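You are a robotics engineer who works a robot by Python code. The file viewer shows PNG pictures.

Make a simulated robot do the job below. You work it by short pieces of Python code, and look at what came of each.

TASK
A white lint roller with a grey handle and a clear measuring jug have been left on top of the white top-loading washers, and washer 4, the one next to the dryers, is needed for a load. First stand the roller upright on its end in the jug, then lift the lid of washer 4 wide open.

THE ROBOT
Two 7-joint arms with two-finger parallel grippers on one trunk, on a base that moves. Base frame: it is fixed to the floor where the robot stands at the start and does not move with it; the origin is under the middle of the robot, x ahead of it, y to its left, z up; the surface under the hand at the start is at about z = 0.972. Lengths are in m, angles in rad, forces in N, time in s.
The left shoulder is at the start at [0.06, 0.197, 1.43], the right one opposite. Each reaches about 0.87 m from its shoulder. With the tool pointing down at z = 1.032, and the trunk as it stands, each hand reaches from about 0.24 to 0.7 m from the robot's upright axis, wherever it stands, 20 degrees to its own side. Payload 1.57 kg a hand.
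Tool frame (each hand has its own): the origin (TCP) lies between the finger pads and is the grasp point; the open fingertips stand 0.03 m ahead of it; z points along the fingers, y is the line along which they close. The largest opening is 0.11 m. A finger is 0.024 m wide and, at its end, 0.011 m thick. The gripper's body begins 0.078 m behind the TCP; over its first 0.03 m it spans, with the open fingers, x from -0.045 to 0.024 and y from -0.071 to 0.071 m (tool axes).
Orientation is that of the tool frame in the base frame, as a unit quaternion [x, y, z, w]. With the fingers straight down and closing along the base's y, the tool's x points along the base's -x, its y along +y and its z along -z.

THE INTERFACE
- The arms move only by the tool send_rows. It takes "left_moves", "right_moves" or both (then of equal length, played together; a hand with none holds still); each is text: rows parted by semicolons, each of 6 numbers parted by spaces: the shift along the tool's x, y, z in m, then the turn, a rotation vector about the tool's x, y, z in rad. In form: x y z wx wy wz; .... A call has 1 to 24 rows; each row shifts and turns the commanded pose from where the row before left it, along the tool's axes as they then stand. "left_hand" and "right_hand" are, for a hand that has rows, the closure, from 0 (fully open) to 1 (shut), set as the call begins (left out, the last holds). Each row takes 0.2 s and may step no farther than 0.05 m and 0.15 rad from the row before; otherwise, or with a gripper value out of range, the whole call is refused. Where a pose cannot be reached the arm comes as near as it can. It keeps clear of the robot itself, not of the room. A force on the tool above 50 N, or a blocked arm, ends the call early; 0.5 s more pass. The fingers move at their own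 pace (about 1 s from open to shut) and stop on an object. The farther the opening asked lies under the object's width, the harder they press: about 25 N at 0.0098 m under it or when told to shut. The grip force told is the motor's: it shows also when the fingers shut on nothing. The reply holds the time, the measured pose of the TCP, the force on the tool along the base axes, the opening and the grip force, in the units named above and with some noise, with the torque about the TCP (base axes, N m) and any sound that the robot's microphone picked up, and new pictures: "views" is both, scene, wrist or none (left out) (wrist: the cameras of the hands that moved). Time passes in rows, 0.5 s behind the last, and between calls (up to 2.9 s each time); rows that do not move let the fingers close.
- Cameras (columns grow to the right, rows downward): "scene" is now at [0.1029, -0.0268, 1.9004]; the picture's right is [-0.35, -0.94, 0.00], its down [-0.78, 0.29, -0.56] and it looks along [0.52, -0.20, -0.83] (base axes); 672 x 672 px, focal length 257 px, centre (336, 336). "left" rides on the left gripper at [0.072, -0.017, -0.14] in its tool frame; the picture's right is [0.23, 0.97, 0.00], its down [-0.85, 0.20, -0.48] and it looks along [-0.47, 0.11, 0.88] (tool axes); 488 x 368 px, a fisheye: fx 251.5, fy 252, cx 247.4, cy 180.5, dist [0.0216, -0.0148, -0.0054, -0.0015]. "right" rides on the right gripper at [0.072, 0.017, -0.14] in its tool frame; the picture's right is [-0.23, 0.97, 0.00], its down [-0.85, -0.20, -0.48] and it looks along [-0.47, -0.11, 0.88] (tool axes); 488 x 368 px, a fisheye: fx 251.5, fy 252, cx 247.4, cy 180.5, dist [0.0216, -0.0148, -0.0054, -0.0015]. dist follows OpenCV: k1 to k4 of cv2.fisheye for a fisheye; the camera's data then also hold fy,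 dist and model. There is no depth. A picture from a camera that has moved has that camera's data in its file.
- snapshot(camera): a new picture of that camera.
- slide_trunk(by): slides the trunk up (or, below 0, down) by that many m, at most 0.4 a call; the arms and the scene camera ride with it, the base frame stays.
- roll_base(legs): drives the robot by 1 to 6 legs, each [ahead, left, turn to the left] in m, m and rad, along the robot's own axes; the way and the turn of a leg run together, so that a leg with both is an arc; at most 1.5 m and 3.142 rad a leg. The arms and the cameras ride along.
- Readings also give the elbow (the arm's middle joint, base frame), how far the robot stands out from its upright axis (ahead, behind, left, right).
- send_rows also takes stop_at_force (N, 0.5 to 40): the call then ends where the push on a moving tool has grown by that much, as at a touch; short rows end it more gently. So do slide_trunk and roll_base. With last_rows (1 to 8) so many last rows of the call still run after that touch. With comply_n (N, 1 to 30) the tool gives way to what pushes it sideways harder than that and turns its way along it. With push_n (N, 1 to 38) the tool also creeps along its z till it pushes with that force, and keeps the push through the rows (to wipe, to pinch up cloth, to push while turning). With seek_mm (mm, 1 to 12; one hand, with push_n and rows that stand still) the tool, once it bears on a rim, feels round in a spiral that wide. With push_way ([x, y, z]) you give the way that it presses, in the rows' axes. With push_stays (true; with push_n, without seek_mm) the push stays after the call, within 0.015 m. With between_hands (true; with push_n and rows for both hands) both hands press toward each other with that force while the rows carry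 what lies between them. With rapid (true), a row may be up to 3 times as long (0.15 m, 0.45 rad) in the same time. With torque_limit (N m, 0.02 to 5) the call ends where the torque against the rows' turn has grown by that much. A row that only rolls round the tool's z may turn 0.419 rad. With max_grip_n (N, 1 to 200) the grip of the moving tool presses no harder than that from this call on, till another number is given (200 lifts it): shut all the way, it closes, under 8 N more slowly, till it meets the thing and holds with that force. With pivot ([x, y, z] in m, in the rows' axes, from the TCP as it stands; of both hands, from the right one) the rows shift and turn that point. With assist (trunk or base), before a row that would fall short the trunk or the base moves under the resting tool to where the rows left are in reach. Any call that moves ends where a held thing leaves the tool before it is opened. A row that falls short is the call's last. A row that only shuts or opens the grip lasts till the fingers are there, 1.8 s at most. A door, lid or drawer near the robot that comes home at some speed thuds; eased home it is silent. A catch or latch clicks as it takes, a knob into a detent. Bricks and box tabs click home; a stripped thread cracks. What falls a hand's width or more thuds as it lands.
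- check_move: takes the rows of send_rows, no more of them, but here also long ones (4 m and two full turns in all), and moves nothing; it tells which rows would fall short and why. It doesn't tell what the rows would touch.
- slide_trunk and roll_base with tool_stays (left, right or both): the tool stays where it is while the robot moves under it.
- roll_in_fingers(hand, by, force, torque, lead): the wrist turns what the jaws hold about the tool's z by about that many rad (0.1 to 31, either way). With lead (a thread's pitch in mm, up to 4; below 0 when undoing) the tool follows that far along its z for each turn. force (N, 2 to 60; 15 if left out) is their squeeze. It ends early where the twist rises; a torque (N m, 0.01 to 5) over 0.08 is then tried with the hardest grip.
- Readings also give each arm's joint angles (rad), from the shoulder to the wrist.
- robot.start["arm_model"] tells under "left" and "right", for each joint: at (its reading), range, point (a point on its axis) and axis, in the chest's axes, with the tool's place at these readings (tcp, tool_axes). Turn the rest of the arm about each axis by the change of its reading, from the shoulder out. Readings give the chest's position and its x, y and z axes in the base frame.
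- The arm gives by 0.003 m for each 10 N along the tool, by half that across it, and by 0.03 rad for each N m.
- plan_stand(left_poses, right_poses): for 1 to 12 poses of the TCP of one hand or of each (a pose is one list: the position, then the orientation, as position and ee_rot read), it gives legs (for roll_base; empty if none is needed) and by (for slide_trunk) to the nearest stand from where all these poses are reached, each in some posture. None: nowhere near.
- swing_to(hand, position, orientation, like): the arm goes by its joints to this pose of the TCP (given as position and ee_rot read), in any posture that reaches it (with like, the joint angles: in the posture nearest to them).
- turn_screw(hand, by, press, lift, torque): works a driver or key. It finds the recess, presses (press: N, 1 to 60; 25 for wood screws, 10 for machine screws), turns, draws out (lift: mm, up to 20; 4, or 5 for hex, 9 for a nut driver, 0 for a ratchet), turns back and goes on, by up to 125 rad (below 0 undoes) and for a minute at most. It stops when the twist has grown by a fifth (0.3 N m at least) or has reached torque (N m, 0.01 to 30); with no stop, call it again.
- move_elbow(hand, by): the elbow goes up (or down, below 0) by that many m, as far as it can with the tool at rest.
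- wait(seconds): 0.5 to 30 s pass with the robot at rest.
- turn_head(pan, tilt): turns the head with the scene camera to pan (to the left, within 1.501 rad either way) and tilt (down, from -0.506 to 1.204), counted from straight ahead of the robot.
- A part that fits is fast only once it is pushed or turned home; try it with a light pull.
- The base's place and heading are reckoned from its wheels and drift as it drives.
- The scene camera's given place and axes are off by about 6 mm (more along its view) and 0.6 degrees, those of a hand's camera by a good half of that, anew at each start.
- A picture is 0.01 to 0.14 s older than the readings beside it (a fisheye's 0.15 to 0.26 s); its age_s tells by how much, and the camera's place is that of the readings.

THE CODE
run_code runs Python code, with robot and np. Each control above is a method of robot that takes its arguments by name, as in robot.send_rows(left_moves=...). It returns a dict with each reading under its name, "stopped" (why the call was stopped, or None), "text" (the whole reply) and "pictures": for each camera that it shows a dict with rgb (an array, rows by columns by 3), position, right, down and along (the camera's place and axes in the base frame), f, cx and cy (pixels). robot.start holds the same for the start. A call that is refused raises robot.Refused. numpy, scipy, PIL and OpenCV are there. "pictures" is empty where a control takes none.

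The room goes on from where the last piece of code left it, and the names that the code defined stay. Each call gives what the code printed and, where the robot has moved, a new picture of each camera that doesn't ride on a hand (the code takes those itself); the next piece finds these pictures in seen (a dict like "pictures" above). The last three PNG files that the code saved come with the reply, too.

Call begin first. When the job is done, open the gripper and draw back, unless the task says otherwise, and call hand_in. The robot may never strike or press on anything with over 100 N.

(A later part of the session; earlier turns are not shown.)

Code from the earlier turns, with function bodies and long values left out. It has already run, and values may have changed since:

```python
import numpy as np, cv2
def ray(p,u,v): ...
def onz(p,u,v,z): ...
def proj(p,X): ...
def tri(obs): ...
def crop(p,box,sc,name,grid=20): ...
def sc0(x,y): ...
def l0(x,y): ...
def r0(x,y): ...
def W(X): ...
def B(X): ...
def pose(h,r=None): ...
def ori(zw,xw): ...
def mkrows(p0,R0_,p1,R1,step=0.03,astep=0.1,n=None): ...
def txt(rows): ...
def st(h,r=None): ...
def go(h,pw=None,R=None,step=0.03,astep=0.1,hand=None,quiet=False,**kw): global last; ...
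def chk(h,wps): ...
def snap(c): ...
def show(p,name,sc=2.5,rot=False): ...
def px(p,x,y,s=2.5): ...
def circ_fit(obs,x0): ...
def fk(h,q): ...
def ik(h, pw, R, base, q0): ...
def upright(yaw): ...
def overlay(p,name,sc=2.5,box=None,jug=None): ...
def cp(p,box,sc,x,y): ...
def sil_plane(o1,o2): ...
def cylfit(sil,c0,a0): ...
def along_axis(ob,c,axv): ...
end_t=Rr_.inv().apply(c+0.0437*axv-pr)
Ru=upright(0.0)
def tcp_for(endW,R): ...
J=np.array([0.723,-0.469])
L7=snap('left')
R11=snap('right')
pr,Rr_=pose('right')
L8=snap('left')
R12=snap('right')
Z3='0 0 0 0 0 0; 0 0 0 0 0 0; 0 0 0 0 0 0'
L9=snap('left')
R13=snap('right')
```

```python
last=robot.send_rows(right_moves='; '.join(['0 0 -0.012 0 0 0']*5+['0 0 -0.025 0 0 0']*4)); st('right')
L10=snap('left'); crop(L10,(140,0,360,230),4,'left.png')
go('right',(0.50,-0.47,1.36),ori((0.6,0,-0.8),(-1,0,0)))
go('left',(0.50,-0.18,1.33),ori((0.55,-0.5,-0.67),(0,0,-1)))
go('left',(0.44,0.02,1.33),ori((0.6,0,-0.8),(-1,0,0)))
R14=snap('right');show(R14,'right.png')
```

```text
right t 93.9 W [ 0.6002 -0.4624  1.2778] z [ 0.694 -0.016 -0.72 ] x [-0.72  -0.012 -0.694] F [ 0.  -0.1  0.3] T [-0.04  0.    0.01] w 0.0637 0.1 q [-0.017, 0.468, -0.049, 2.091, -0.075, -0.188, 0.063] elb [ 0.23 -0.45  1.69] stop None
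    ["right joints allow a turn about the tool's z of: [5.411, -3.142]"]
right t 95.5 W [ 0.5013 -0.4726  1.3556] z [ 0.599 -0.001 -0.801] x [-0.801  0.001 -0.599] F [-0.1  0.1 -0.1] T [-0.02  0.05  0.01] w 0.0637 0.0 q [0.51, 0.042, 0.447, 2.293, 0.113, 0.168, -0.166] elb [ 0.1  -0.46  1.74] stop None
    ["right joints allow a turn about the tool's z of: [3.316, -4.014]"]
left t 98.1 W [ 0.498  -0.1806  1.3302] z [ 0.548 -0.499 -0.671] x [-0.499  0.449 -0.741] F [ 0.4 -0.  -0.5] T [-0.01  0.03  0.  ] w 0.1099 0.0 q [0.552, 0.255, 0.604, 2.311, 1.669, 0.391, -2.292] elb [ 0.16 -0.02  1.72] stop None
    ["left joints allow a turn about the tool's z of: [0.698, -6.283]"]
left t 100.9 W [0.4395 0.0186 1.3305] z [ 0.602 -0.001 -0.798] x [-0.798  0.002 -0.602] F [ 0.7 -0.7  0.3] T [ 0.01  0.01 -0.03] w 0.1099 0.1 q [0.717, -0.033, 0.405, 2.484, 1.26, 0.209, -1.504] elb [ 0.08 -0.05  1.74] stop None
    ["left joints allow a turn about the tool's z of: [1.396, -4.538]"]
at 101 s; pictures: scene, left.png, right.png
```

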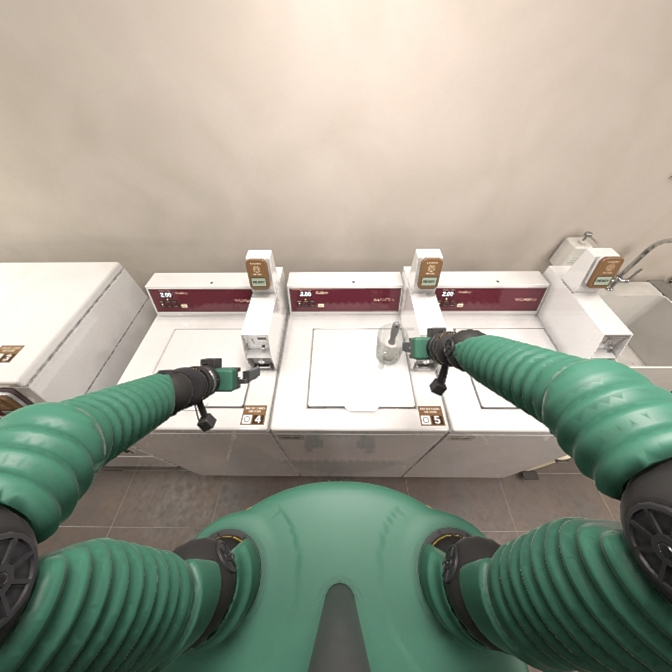

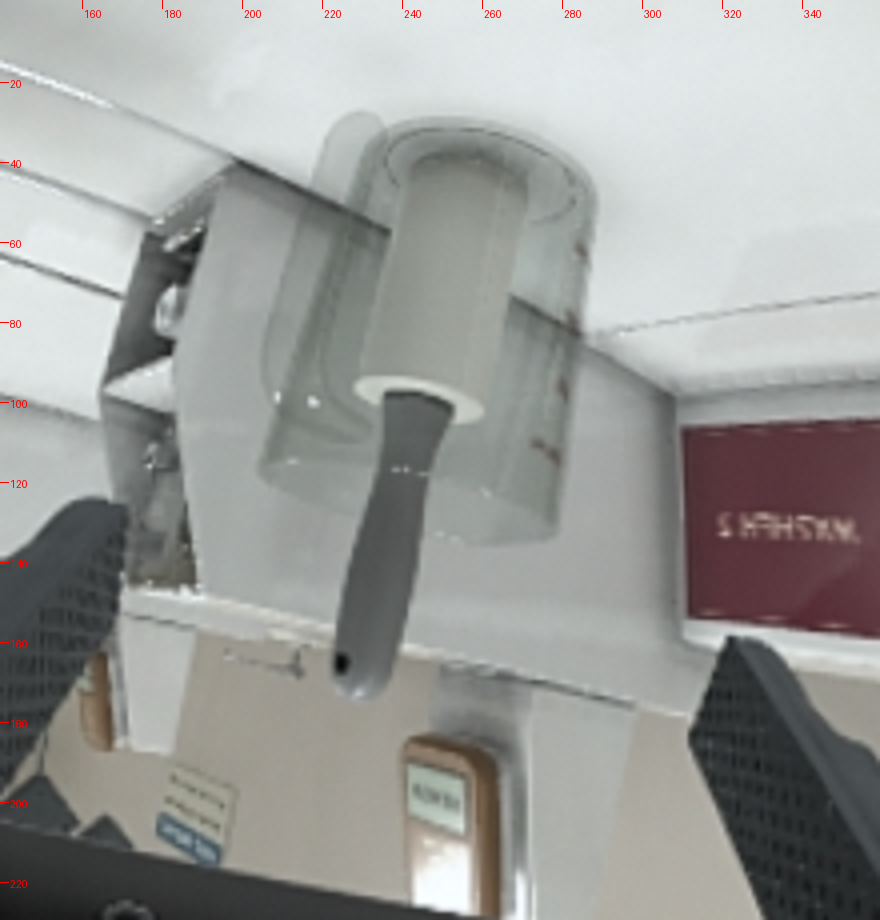

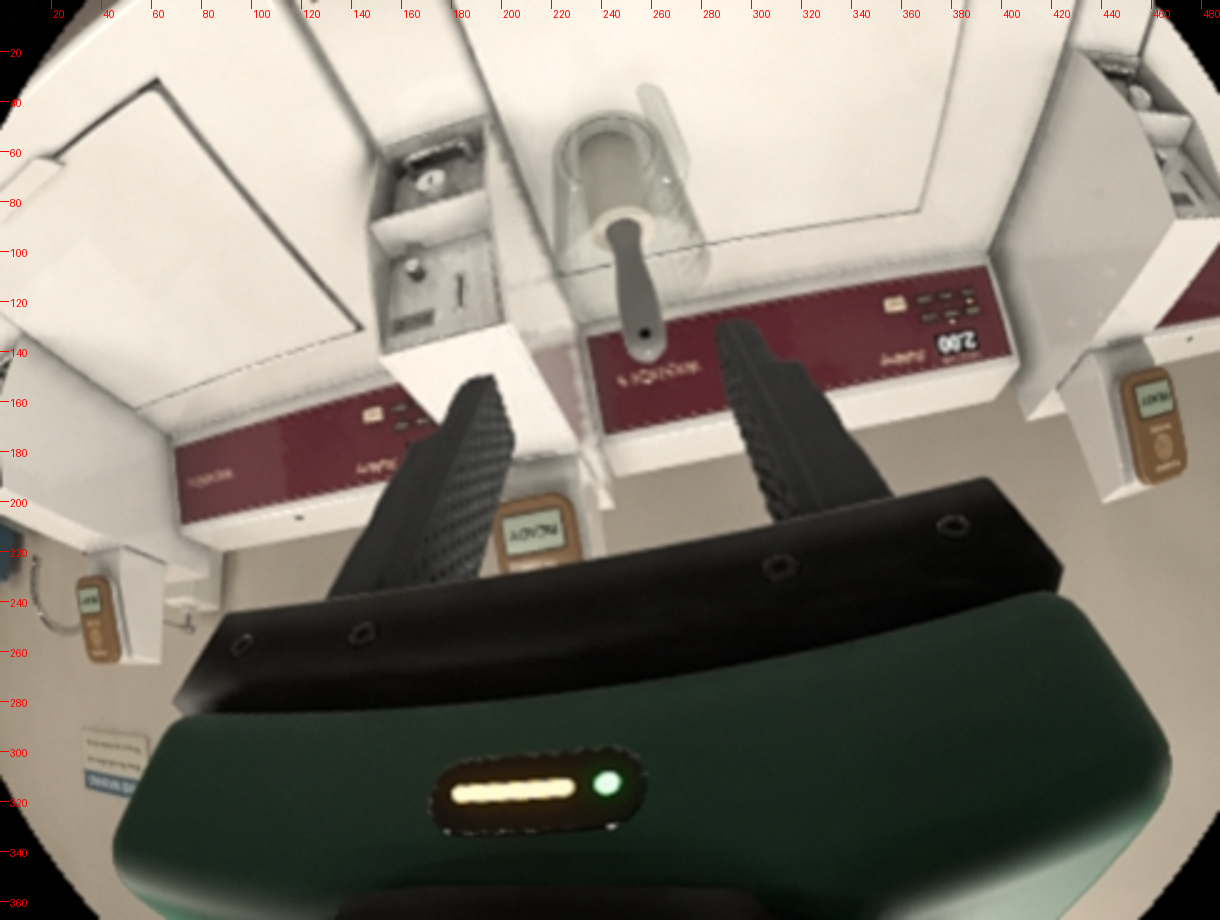

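```python
last=robot.roll_base(legs=[[-0.17,0.0,0],[0.0,0.55,0]])
print(last['stopped'],last['robot x, y, heading'],W(last['chest position']),last['stands out'])
st('left');st('right')
Rr=ori((0.6,0.45,-0.66),(0,0,-1))
print(chk('right',[((0.43,0.24,1.12),Rr)]))
go('right',(0.43,0.24,1.12),Rr,hand=0)
R15=snap('right');show(R15,'right.png')
```

```text
None [-0.0389, 0.349, -0.416] [-0.1773  0.3123  1.43  ] [0.531, 0.331, 0.352, 0.308]
left t 105.8 W [0.2668 0.5844 1.329 ] z [ 0.6   -0.008 -0.8  ] x [-0.8    0.004 -0.6  ] F [-0.6  0.5 -0.2] T [-0.03 -0.01 -0.01] w 0.1099 0.1 q [0.719, -0.031, 0.403, 2.484, 1.265, 0.209, -1.513] elb [-0.1   0.51  1.74] stop None
right t 105.8 W [0.3241 0.0934 1.3574] z [ 0.602 -0.007 -0.799] x [-0.799  0.002 -0.602] F [1.1 0.3 0.8] T [-0.04 -0.01 -0.02] w 0.0637 0.2 q [0.511, 0.042, 0.449, 2.293, 0.113, 0.168, -0.168] elb [-0.07  0.1   1.74] stop None
every row is in reach
right t 108.4 W [0.4295 0.234  1.1229] z [ 0.599  0.455 -0.659] x [-0.528 -0.395 -0.752] F [-0.2  0.2  0.4] T [-0.02  0.    0.01] w 0.1095 0.0 q [0.475, 1.138, 0.613, 1.864, -0.408, -0.34, -0.564] elb [ 0.15 -0.01  1.54] stop None
    ["right joints allow a turn about the tool's z of: [4.887, -3.665]"]
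at 108 s; pictures: scene, right.png
```

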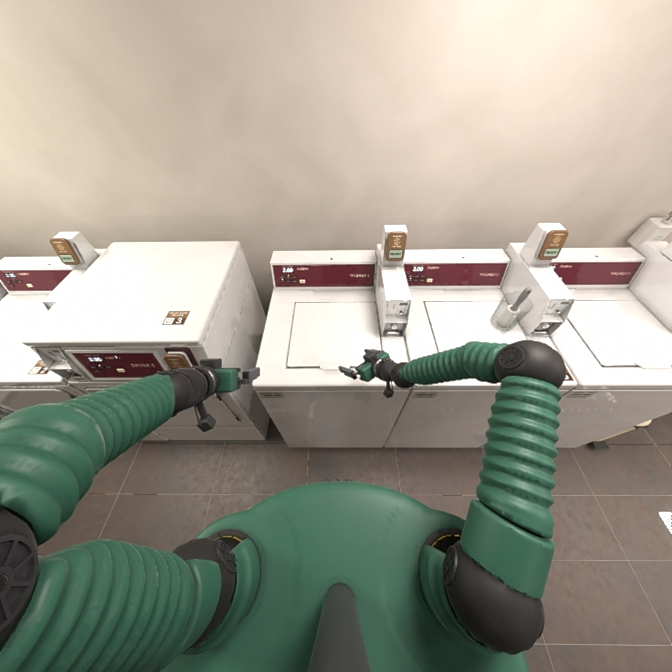

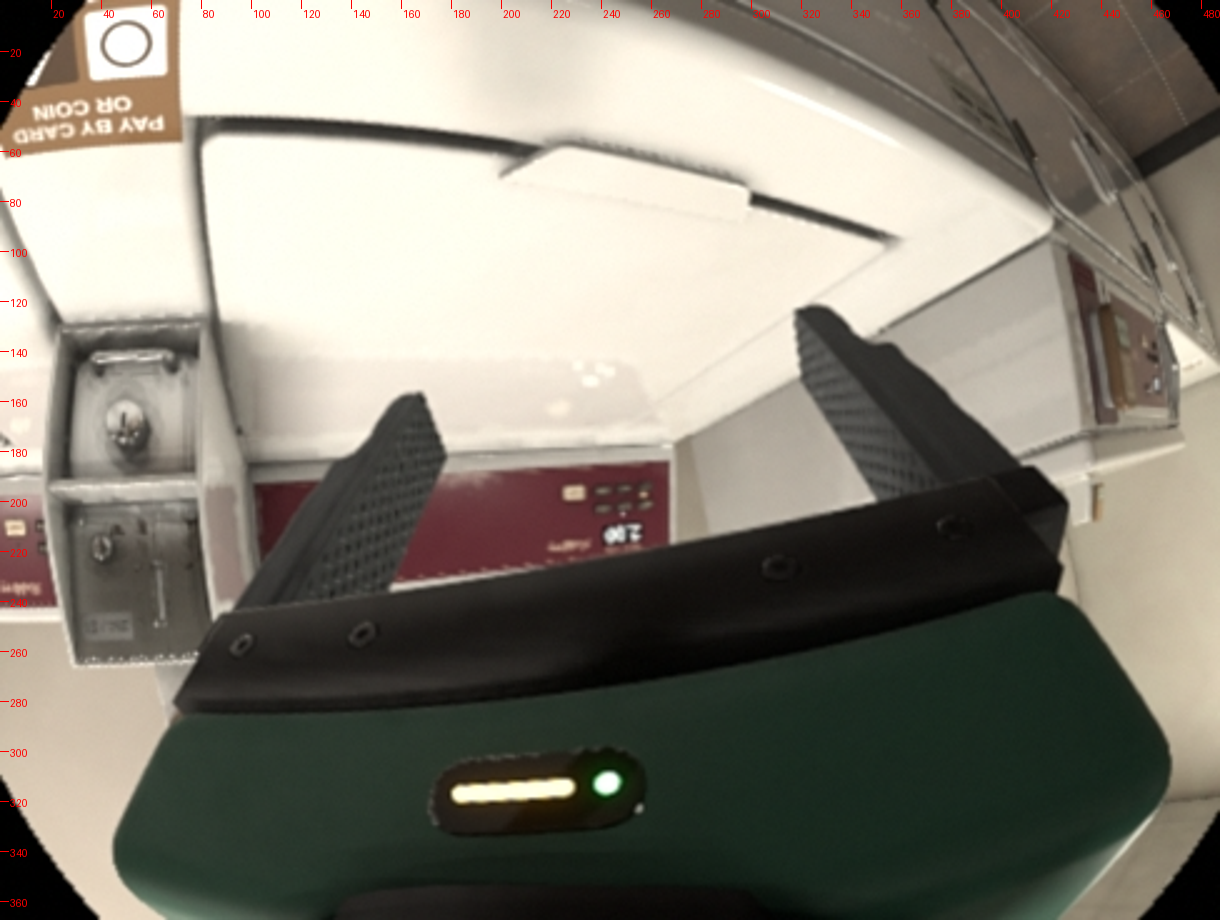

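```python
go('right',(0.38,0.24,1.20),ori((0.85,0.2,-0.48),(0,0,-1)))
last=robot.slide_trunk(by=-0.12); st('left');st('right')
Rr=ori((0.87,0.15,-0.47),(0,0,-1))
print(chk('right',[((0.43,0.29,1.035),Rr)]))
go('right',(0.43,0.29,1.035),Rr,step=0.015)
R16=snap('right');show(R16,'right.png')
crop(R16,(130,30,370,150),6,'a.png',10)
crop(R15,(180,40,320,110),8,'b.png',10)
```

```text
right t 110.5 W [0.381  0.2414 1.1986] z [ 0.851  0.201 -0.486] x [-0.473 -0.11  -0.874] F [-0.   0.3 -0.8] T [-0.04 -0.02  0.  ] w 0.1095 0.1 q [0.314, 0.941, 0.614, 2.279, 0.126, -1.04, -0.557] elb [0.14 0.04 1.59] stop None
    ["right joints allow a turn about the tool's z of: [3.665, -2.793]"]
left t 112.5 W [0.2669 0.5784 1.211 ] z [ 0.603 -0.002 -0.798] x [-0.798  0.006 -0.603] F [ 0.5 -0.9 -0.1] T [0.04 0.01 0.  ] w 0.1099 0.1 q [0.695, -0.033, 0.379, 2.485, 1.274, 0.209, -1.52] elb [-0.09  0.51  1.62] stop None
right t 112.5 W [0.3797 0.2411 1.0798] z [ 0.851  0.201 -0.486] x [-0.473 -0.11  -0.874] F [ 0.1  0.2 -0.3] T [ 0.02 -0.01 -0.01] w 0.1095 0.0 q [0.321, 0.942, 0.621, 2.281, 0.126, -1.04, -0.562] elb [0.14 0.04 1.47] stop None
every row is in reach
right t 114.2 W [0.4309 0.2898 1.0355] z [ 0.871  0.147 -0.47 ] x [-0.462 -0.082 -0.883] F [-0.4 -0.1  0. ] T [-0.03  0.03 -0.01] w 0.1095 0.1 q [0.127, 1.143, 0.593, 1.979, 0.258, -1.052, -0.621] elb [0.18 0.09 1.41] stop None
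    ["right joints allow a turn about the tool's z of: [2.967, -2.094]"]
at 114 s; pictures: scene, right.png, a.png, b.png
```

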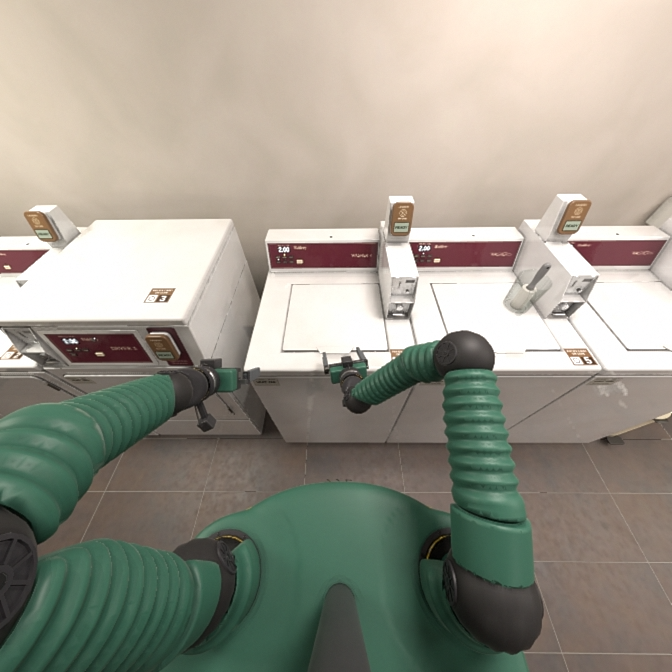

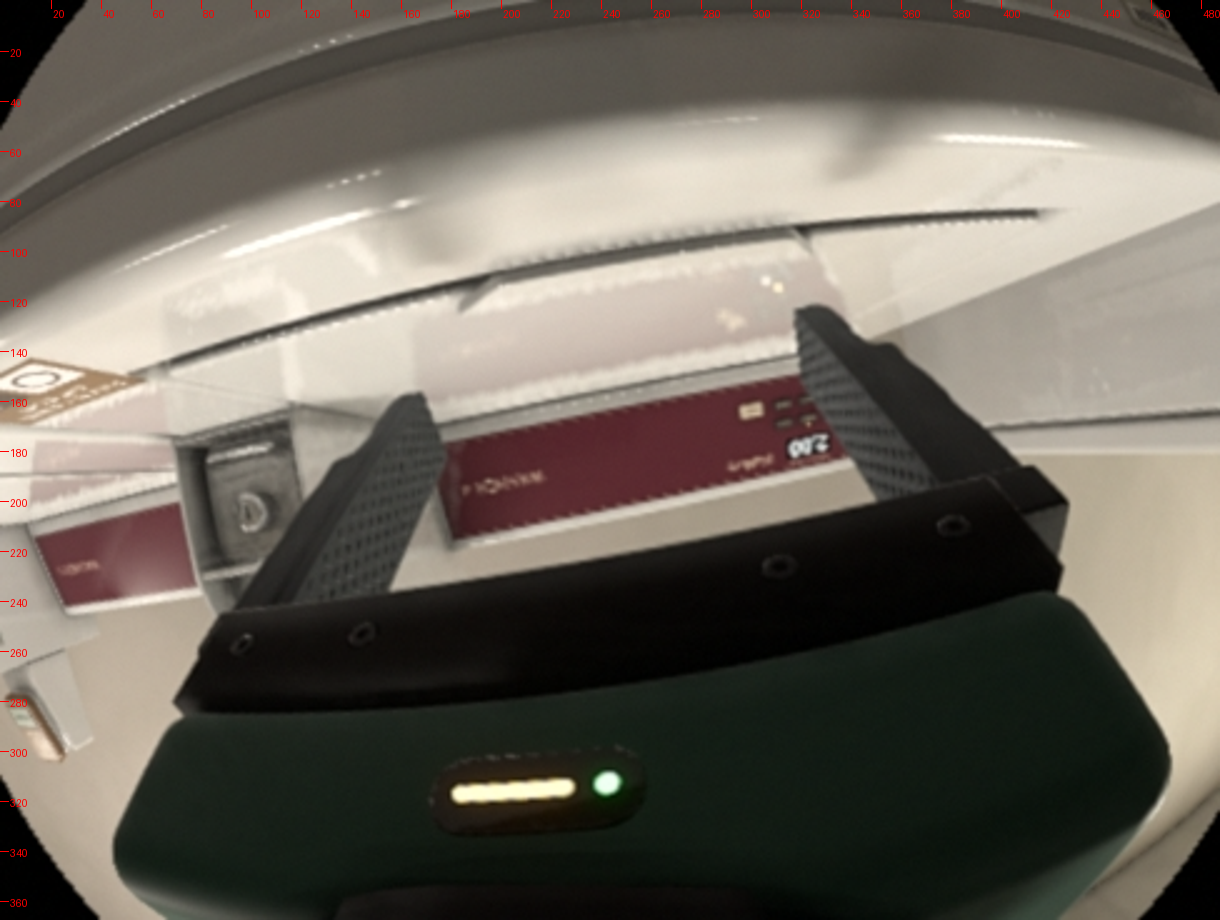

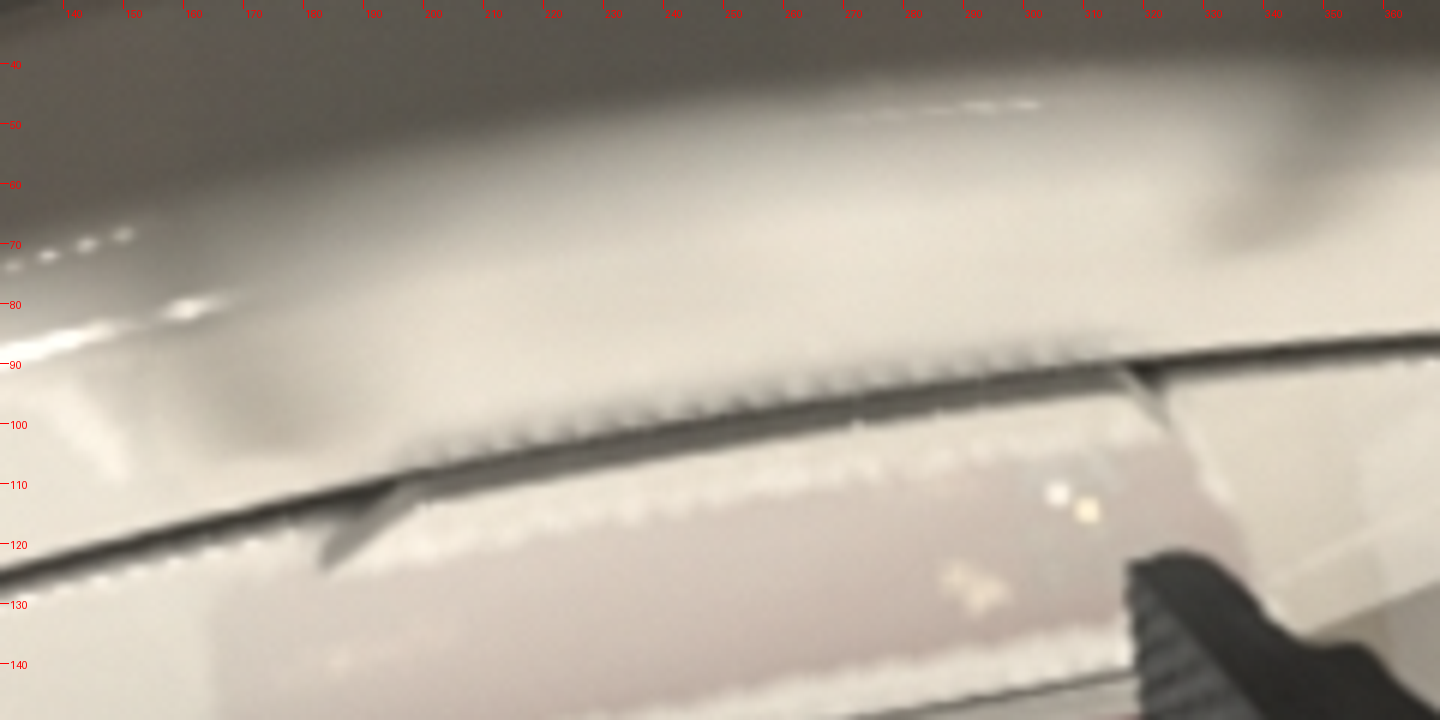

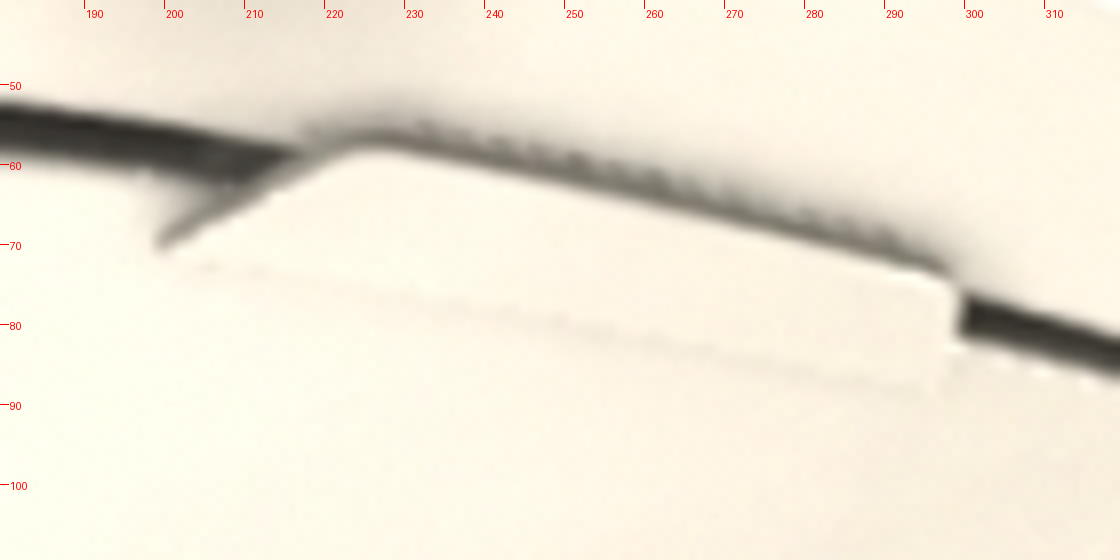

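```python
A=(130,30);Bx=(180,40)
for n,o in dict(tabFR=[cp(R16,A,6,418,503),cp(R15,Bx,8,365,148)],tabFL=[cp(R16,A,6,1122,393),cp(R15,Bx,8,945,276)],tabBR=[cp(R16,A,6,322,572),cp(R15,Bx,8,160,250)],
   holeFL=[px(R16,1045,210),px(R15,903,238)],holeFR=[px(R16,163,360),px(R15,186,115)]).items():
    X,e=tri(o);print(n,W(X),e)
Rr=ori((0.93,0.15,-0.33),(0,0,-1))
print(chk('right',[((0.45,0.29,1.005),Rr)]))
go('right',(0.44,0.29,1.008),Rr,step=0.008,stop_at_force=4)
R17=snap('right');show(R17,'right.png')
```

```text
tabFR [0.4808 0.2625 0.9741] [0.0, 0.0]
tabFL [0.4812 0.3662 0.9737] [0.0015, 0.0015]
tabBR [0.5088 0.243  0.9733] [0.0001, 0.0001]
holeFL [0.4823 0.5004 0.9723] [0.0043, 0.0043]
holeFR [0.5038 0.1035 0.9574] [0.0053, 0.0053]
every row is in reach
right t 115.8 W [0.4411 0.2905 1.0085] z [ 0.931  0.153 -0.331] x [-0.328 -0.047 -0.944] F [0.  0.7 0. ] T [-0.01  0.01 -0.01] w 0.1095 0.1 q [0.089, 1.319, 0.534, 1.874, 0.079, -1.246, -0.539] elb [0.19 0.1  1.36] stop None
    ["right joints allow a turn about the tool's z of: [2.618, -1.745]"]
at 116 s; pictures: scene, right.png
```

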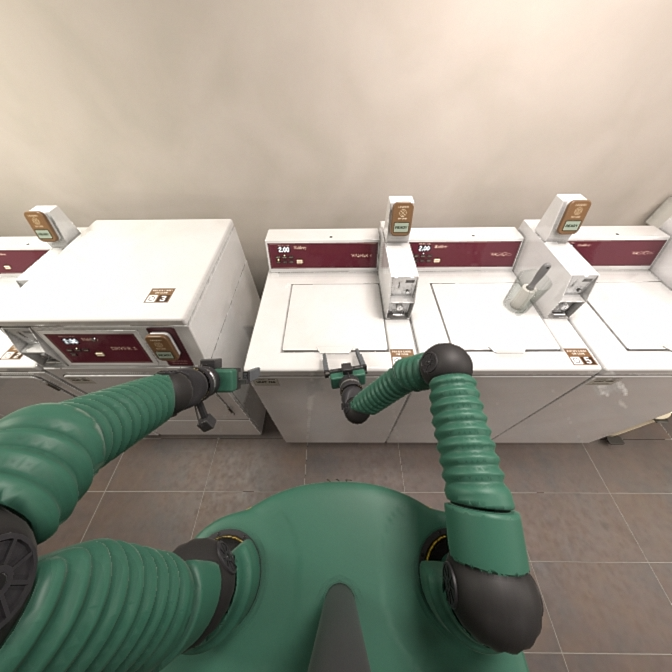

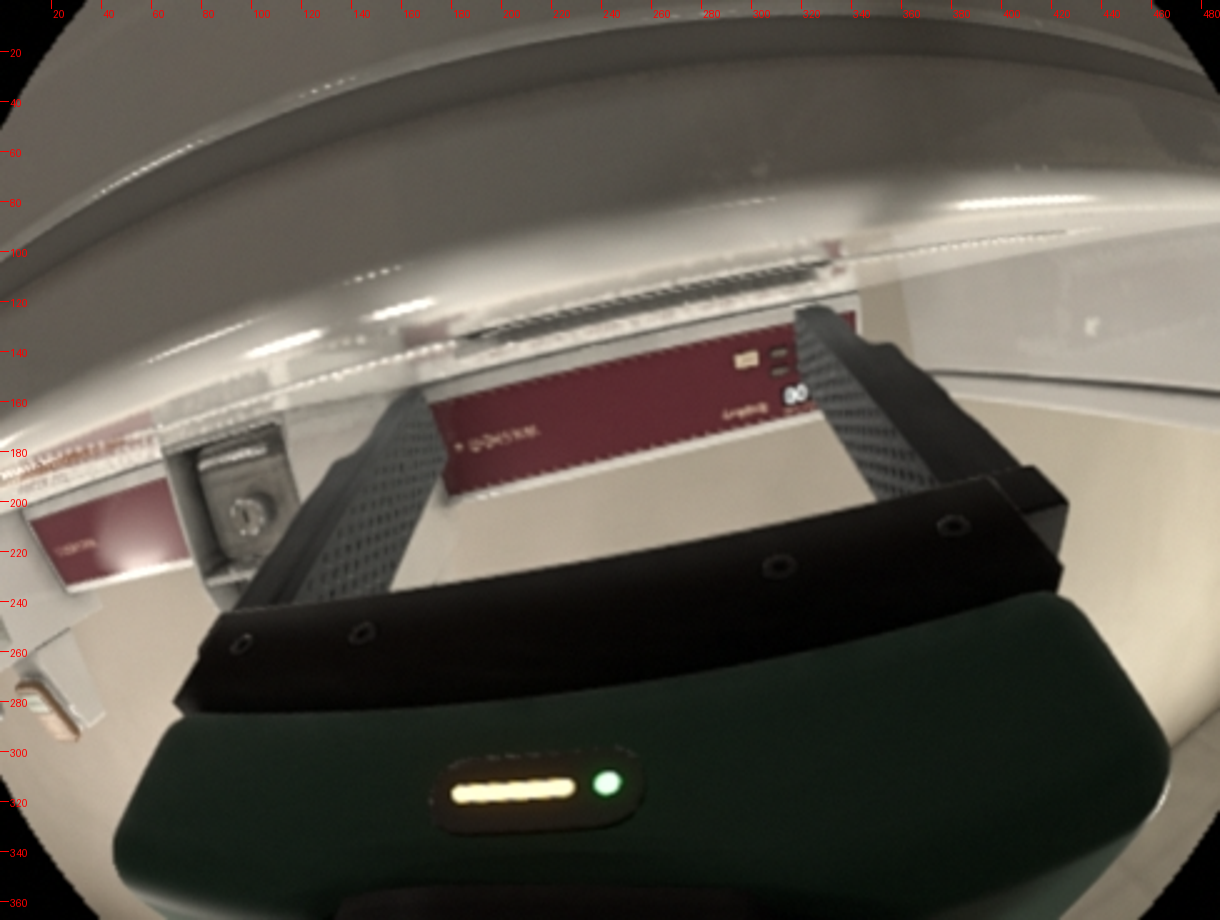

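```python
go('right',(0.44,0.29,1.06),Rr,step=0.015)
Rr=ori((0.97,0.2,-0.12),(0,0,-1))
def tcp_for_cam(h,camW,R):
    off=np.array([0.072,0.017 if h=='right' else -0.017,-0.14]); return np.array(camW)-W(R.apply(off))
T=tcp_for_cam('right',(0.365,0.25,0.985),Rr);print(T)
print(chk('right',[(T,Rr)]))
go('right',T,Rr,step=0.012,stop_at_force=4)
R18=snap('right');show(R18,'right.png')
crop(R18,(150,40,400,150),6,'a.png',10)
```

```text
right t 117.0 W [0.4388 0.2901 1.0579] z [ 0.931  0.15  -0.332] x [-0.328 -0.057 -0.943] F [ 0.1 -0.1 -1.2] T [ 0.01  0.01 -0.01] w 0.1095 0.0 q [0.127, 1.175, 0.588, 1.986, 0.152, -1.215, -0.578] elb [0.18 0.09 1.4 ] stop None
    ["right joints allow a turn about the tool's z of: [2.967, -2.094]"]
[0.513  0.2632 1.0396]
every row is in reach
right t 120.8 W [0.5146 0.2622 1.0401] z [ 0.974  0.193 -0.121] x [-0.118 -0.025 -0.993] F [-0.8 -0.2  0.5] T [ 0.01 -0.01 -0.02] w 0.1095 0.0 q [0.147, 1.382, 0.49, 1.644, -0.169, -1.218, -0.456] elb [0.19 0.08 1.34] stop None
    ["right joints allow a turn about the tool's z of: [2.967, -2.269]"]
at 121 s; pictures: scene, right.png, a.png
```

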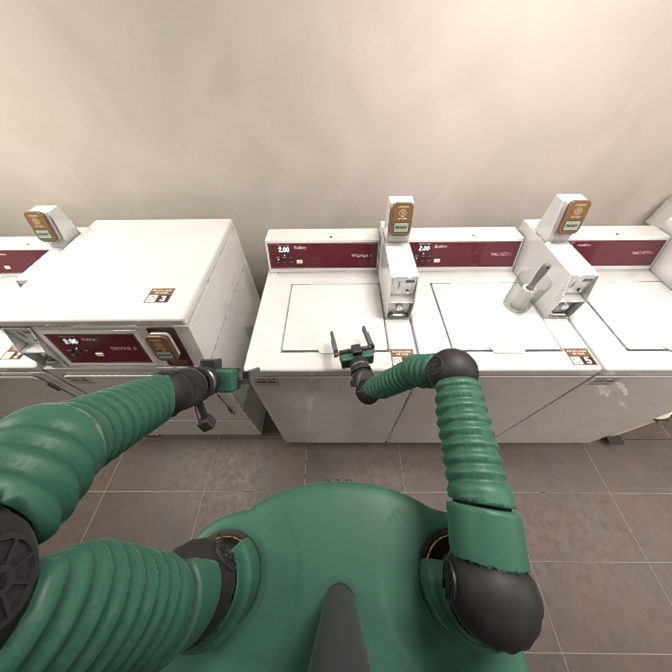

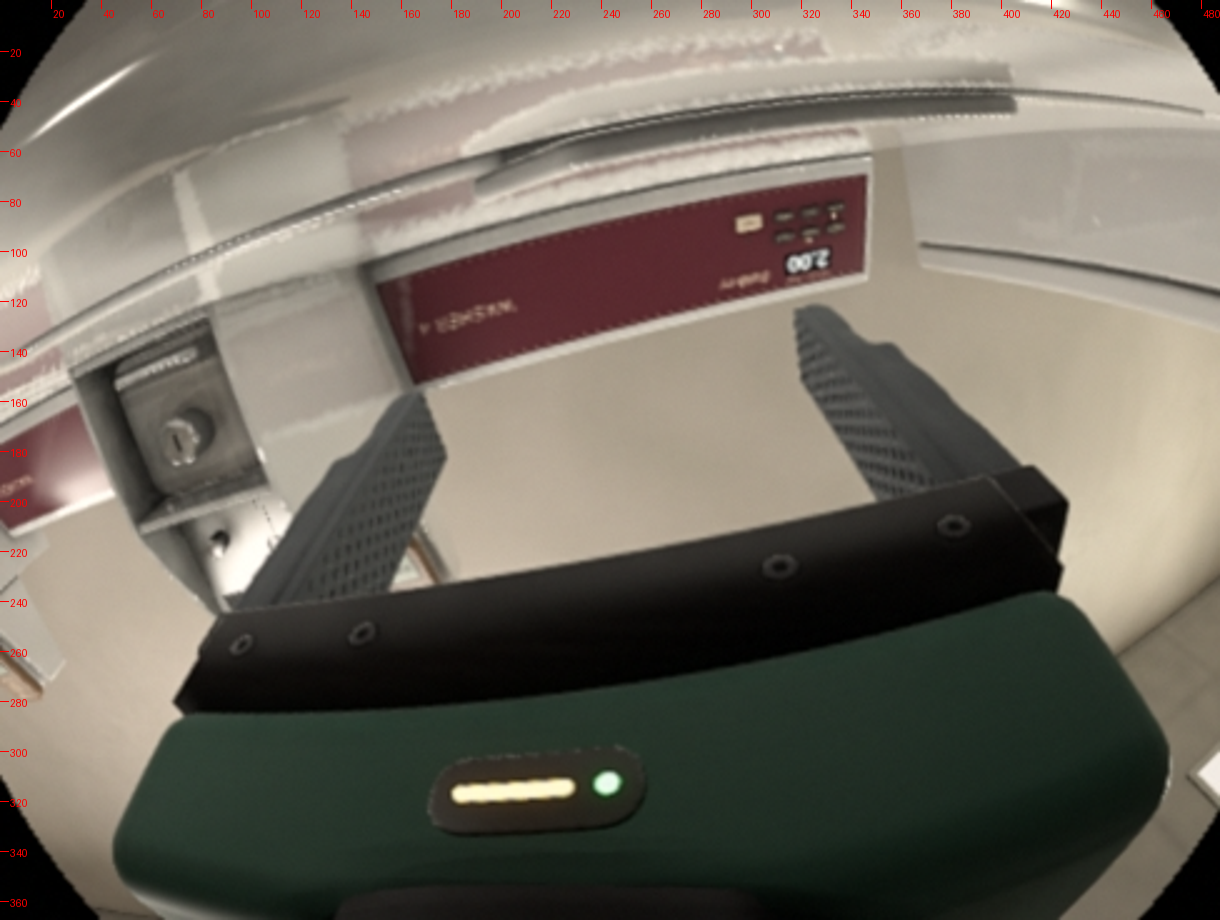

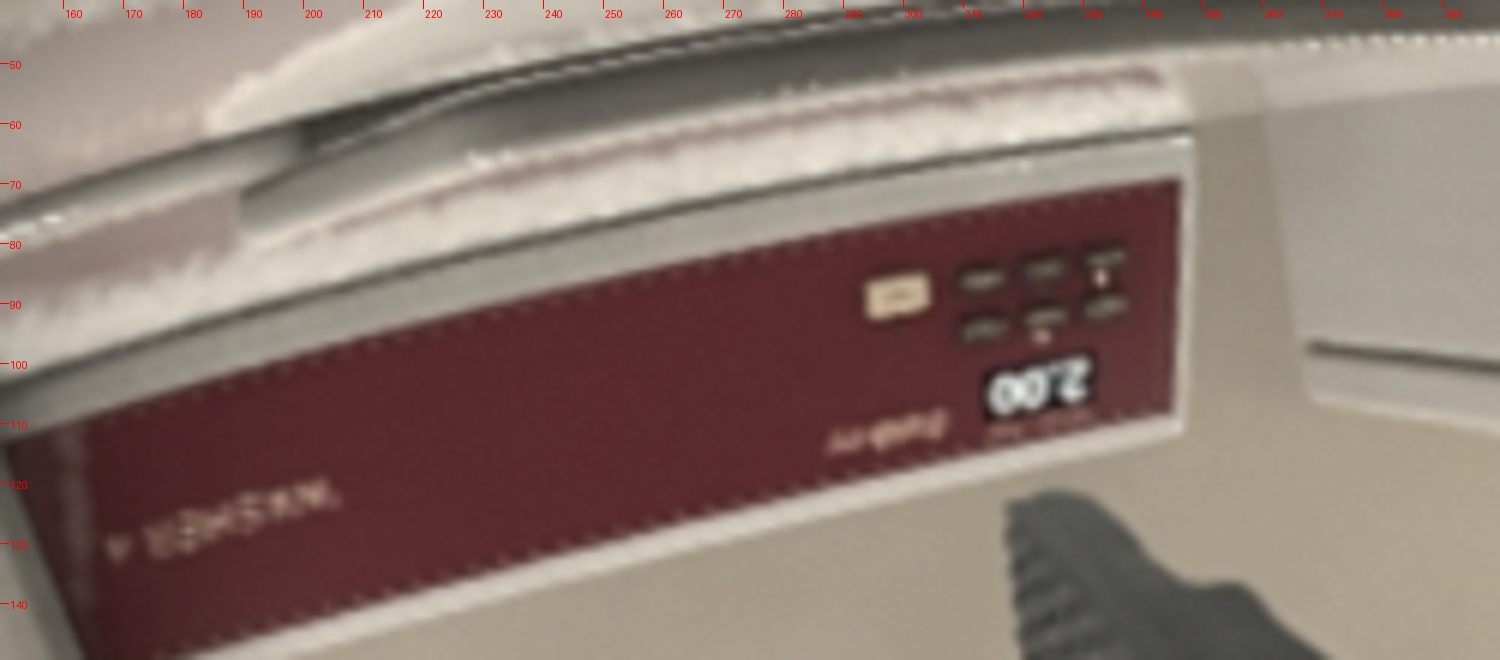

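```python
go('right',(0.42,0.26,1.10),Rr,step=0.015)
HN,HZ=0.872,0.968
def lidf(th):
    return np.array([-np.cos(th),0,np.sin(th)]),np.array([np.sin(th),0,np.cos(th)])
def cage(th,r=0.32,w=0.07,tc=0.46,thick=0.018,sgn=1,yaw=np.radians(45),pitch=0.2):
    er,en=lidf(th)
    z=np.array([np.cos(yaw)*np.cos(pitch),-np.sin(yaw)*np.cos(pitch),-np.sin(pitch)])
    y=en-z*(z@en);y/=np.linalg.norm(y)
    x=np.cross(y,z)
    if x@er*sgn<0: x=-x
    P=np.array([HN,tc,HZ])+er*r-en*thick
    return P+y*w/2-0.03*z,ori(z,x),np.degrees(np.arcsin(z@en))
for base in [(0.08,0.42,1.31),(0.08,0.5,1.31),(0.08,0.42,1.40)]:
  for sgn in (1,-1):
    q=np.array([0,.8,0,1.8,0,-.5,0.]);print(base,sgn)
    for d in (18,30,45,60,75,90,100,110):
        T,R,b=cage(np.radians(d),sgn=sgn)
        q,e1,e2=ik('left',T,R,base,q)
        if d in(18,45,75,100,110): print('  ',d,T.round(3),round(b),q.round(2),round(e1,3),round(e2,3),(fk('left',q)[2][3]+base).round(2))
for d in (0,20):
    er,en=lidf(np.radians(d));T=np.array([HN,0.314,HZ])+er*0.377+en*0.033
    print(ik('right',T,ori(-en,(0,-1,0)),(0.08,0.42,1.33),[0,.8,0,1.5,0,.5,0]))
```

```text
right t 122.8 W [0.4188 0.2604 1.0993] z [ 0.973  0.202 -0.113] x [-0.11  -0.026 -0.994] F [-0.2  0.1 -0.3] T [-0.03  0.03  0.01] w 0.1095 0.0 q [0.202, 1.173, 0.531, 2.119, -0.108, -1.48, -0.499] elb [0.18 0.07 1.4 ] stop None
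    ["right joints allow a turn about the tool's z of: [3.491, -2.269]"]
(0.08, 0.42, 1.31) 1
   18 [0.552 0.481 1.089] 1 [ 0.64  1.11  0.45  2.36 -1.01 -1.14  1.34] 0.0 0.0 [0.38 0.78 1.42]
   45 [0.63  0.49  1.217] 20 [ 0.77  0.75  0.73  2.26 -1.04 -0.83  2.12] 0.0 0.0 [0.32 0.76 1.52]
   75 [0.775 0.5   1.295] 38 [ 0.89  1.16  1.27  1.71 -1.57 -0.15  2.98] 0.006 0.04 [0.35 0.82 1.43]
   100 [0.914 0.506 1.291] 46 [ 0.39  1.65  1.95  0.64 -0.91  0.68  2.16] 0.0 0.0 [0.44 0.71 1.3 ]
   110 [0.966 0.506 1.271] 46 [ 0.17  1.62  2.04  0.23 -0.82  0.74  2.16] 0.028 0.056 [0.45 0.64 1.31]
(0.08, 0.42, 1.31) -1
   18 [0.552 0.481 1.089] 1 [-0.17  1.04 -0.27  2.36 -0.78 -1.7  -1.35] 0.0 0.0 [0.42 0.58 1.44]
   45 [0.63  0.49  1.217] 20 [-0.16  0.61 -0.31  2.26 -0.94 -1.33 -0.66] 0.0 0.0 [0.34 0.6  1.55]
   75 [0.775 0.5   1.295] 38 [-0.09  0.7  -0.27  1.65 -1.13 -1.07  0.31] 0.0 0.0 [0.36 0.61 1.53]
   100 [0.914 0.506 1.291] 46 [-0.    1.22 -0.3   0.64 -1.34 -0.94  1.43] 0.0 0.0 [0.44 0.63 1.39]
   110 [0.966 0.506 1.271] 46 [ 0.03  1.46 -0.35  0.23 -1.39 -0.84  1.89] 0.028 0.056 [0.45 0.64 1.31]
(0.08, 0.5, 1.31) 1
   18 [0.552 0.481 1.089] 1 [ 0.62  1.3   0.7   2.35 -0.74 -1.05  1.03] 0.0 0.0 [0.4  0.86 1.37]
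   45 [0.63  0.49  1.217] 20 [ 0.84  1.07  1.11  2.26 -0.54 -0.61  1.47] 0.0 0.0 [0.35 0.88 1.45]
   75 [0.775 0.5   1.295] 38 [ 0.74  1.23  1.34  1.66 -0.36 -0.07  1.75] 0.0 0.0 [0.38 0.87 1.41]
   100 [0.914 0.506 1.291] 46 [ 0.29  1.45  1.37  0.67 -0.17  0.45  1.97] 0.0 0.0 [0.44 0.75 1.34]
   110 [0.966 0.506 1.271] 46 [ 0.06  1.54  1.39  0.23 -0.13  0.6   2.12] 0.028 0.05 [0.45 0.68 1.31]
(0.08, 0.5, 1.31) -1
   18 [0.552 0.481 1.089] 1 [-0.47  1.04 -0.25  2.35 -0.47 -1.67 -1.26] 0.0 0.0 [0.4  0.58 1.44]
   45 [0.63  0.49  1.217] 20 [-0.4   0.61 -0.3   2.26 -0.7  -1.24 -0.68] 0.0 0.0 [0.33 0.63 1.55]
   75 [0.775 0.5   1.295] 38 [-0.25  0.69 -0.25  1.66 -1.   -0.94  0.26] 0.0 0.0 [0.36 0.65 1.53]
   100 [0.914 0.506 1.291] 46 [-0.13  1.2  -0.29  0.67 -1.3  -0.82  1.42] 0.0 0.0 [0.44 0.67 1.39]
   110 [0.966 0.506 1.271] 46 [-0.09  1.46 -0.37  0.23 -1.38 -0.73  1.92] 0.028 0.05 [0.45 0.68 1.31]
(0.08, 0.42, 1.4) 1
   18 [0.552 0.481 1.089] 1 [ 0.53  1.39  0.31  2.13 -1.07 -1.24  1.32] 0.0 0.0 [0.41 0.77 1.43]
   45 [0.63  0.49  1.217] 20 [ 0.62  1.    0.52  2.17 -1.04 -0.97  1.95] 0.0 0.0 [0.37 0.77 1.54]
   75 [0.775 0.5   1.295] 38 [ 0.66  1.07  0.79  1.64 -1.43 -0.55  2.98] 0.0 0.0 [0.38 0.77 1.53]
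   100 [0.914 0.506 1.291] 46 [ 0.38  1.78  1.91  0.6  -0.75  0.63  1.92] 0.0 0.0 [0.43 0.7  1.35]
   110 [0.966 0.506 1.271] 46 [ 0.18  1.75  1.99  0.23 -0.67  0.69  1.98] 0.032 0.062 [0.45 0.64 1.36]
(0.08, 0.42, 1.4) -1
   18 [0.552 0.481 1.089] 1 [-0.36  1.42 -0.38  2.13 -0.55 -1.9  -1.23] 0.0 0.0 [0.43 0.52 1.42]
   45 [0.63  0.49  1.217] 20 [-0.34  0.98 -0.49  2.17 -0.75 -1.6  -0.68] 0.0 0.0 [0.4  0.54 1.55]
   75 [0.775 0.5   1.295] 38 [-0.23  0.94 -0.46  1.64 -0.92 -1.25  0.2 ] 0.0 0.0 [0.4  0.57 1.56]
   100 [0.914 0.506 1.291] 46 [-0.03  1.4  -0.44  0.6  -1.1  -0.98  1.3 ] 0.0 0.0 [0.45 0.62 1.42]
   110 [0.966 0.506 1.271] 46 [ 0.02  1.6  -0.47  0.23 -1.15 -0.83  1.73] 0.032 0.062 [0.45 0.64 1.36]
(array([-0.012 ,  0.7978,  0.269 ,  2.0647, -0.5801,  0.3529, -0.8172]), np.float64(1.1516702904127315e-05), np.float64(6.105688107174042e-05))
(array([ 0.0913,  0.7627,  0.3963,  1.5957, -0.1999,  1.1797, -1.2119]), np.float64(1.3273453600884038e-05), np.float64(7.288018902324178e-05))
at 123 s; pictures: scene
```

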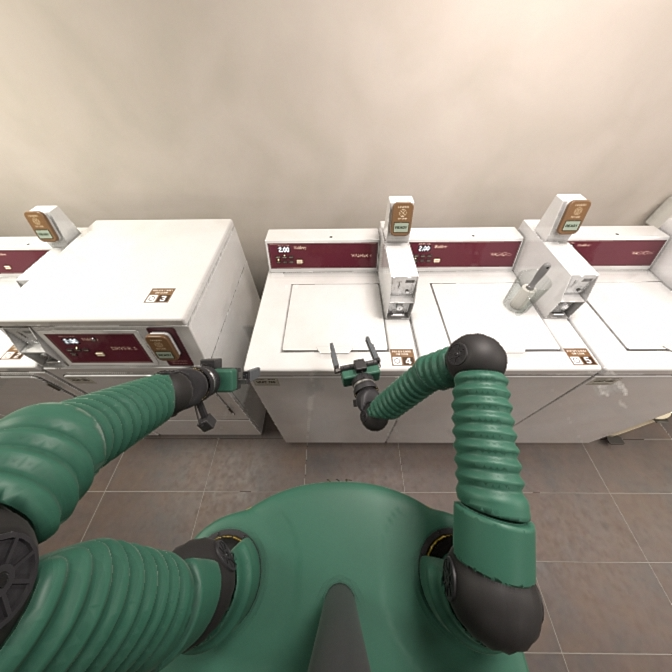

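```python
Rd=ori((0,0,-1),(0,-1,0))
Rmid=ori((0.5,0,-0.87),(-1,0,0))
print(chk('right',[((0.33,0.18,1.17),Rmid),((0.26,0.18,1.17),Rd)]))
go('right',(0.33,0.18,1.17),Rmid)
go('right',(0.26,0.18,1.17),Rd)
Rl=ori((0.6,-0.35,-0.7),(0,0,-1))
print(chk('left',[((0.27,0.46,1.20),Rl)]))
go('left',(0.27,0.46,1.20),Rl)
last=robot.roll_base(legs=[[0.0,0.11,0],[0.23,0,0]])
print(last['stopped'],last['robot x, y, heading'],W(last['chest position']),last['stands out'])
st('left');st('right')
R19=snap('right');show(R19,'right.png')
L11=snap('left');show(L11,'left.png')
```

```text
every row is in reach
right t 125.3 W [0.3306 0.1792 1.1708] z [ 0.499  0.003 -0.867] x [-0.867  0.002 -0.499] F [ 0.5  0.  -0.5] T [-0.04  0.01 -0.02] w 0.1095 0.1 q [0.304, 0.3, 0.571, 2.21, 2.093, -0.297, -1.977] elb [0.   0.09 1.6 ] stop None
    ["right joints allow a turn about the tool's z of: [5.585, -1.222]"]
right t 128.2 W [0.2831 0.1784 1.1683] z [ 0.16   0.096 -0.982] x [-0.481 -0.861 -0.163] F [-1.  -0.1  0.7] T [ 0.01  0.01 -0.03] w 0.1095 0.1 q [0.881, 1.58, 1.887, 2.073, 1.6, -1.702, -3.009] elb [ 0.1  -0.11  1.32] stop None
    ['right hand out of reach, approached as far as the arm can: row 12 (row 12: joint 7 at its end (1 is at the shoulder); short by 0.003 m and 0.07 rad)', "right joints allow a turn about the tool's z of: [5.934, 0.0]"]
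every row is in reach
left t 130.5 W [0.272  0.4594 1.2002] z [ 0.604 -0.354 -0.714] x [-0.618  0.358 -0.7  ] F [-0.1  0.3 -0.7] T [-0.01 -0.01 -0.02] w 0.1099 0.1 q [0.623, 0.058, 0.454, 2.532, 1.744, 0.456, -2.316] elb [-0.07  0.52  1.62] stop None
    ["left joints allow a turn about the tool's z of: [0.698, -5.236]"]
None [0.2109, 0.3575, -0.414] [0.054  0.3928 1.3079] [0.53, 0.329, 0.297, 0.505]
left t 133.7 W [0.5032 0.5484 1.2018] z [ 0.604 -0.347 -0.718] x [-0.614  0.372 -0.696] F [-0.2 -0.8  0.6] T [ 0.1  -0.01  0.11] w 0.1099 0.2 q [0.627, 0.056, 0.449, 2.532, 1.731, 0.463, -2.313] elb [0.16 0.63 1.62] stop None
right t 133.7 W [0.513  0.2677 1.1661] z [ 0.158  0.11  -0.981] x [-0.486 -0.856 -0.174] F [-0.8 -2.   0.8] T [0.07 0.05 0.02] w 0.1095 0.0 q [0.878, 1.576, 1.885, 2.072, 1.602, -1.702, -3.002] elb [ 0.33 -0.    1.32] stop None
at 134 s; pictures: scene, right.png, left.png
```

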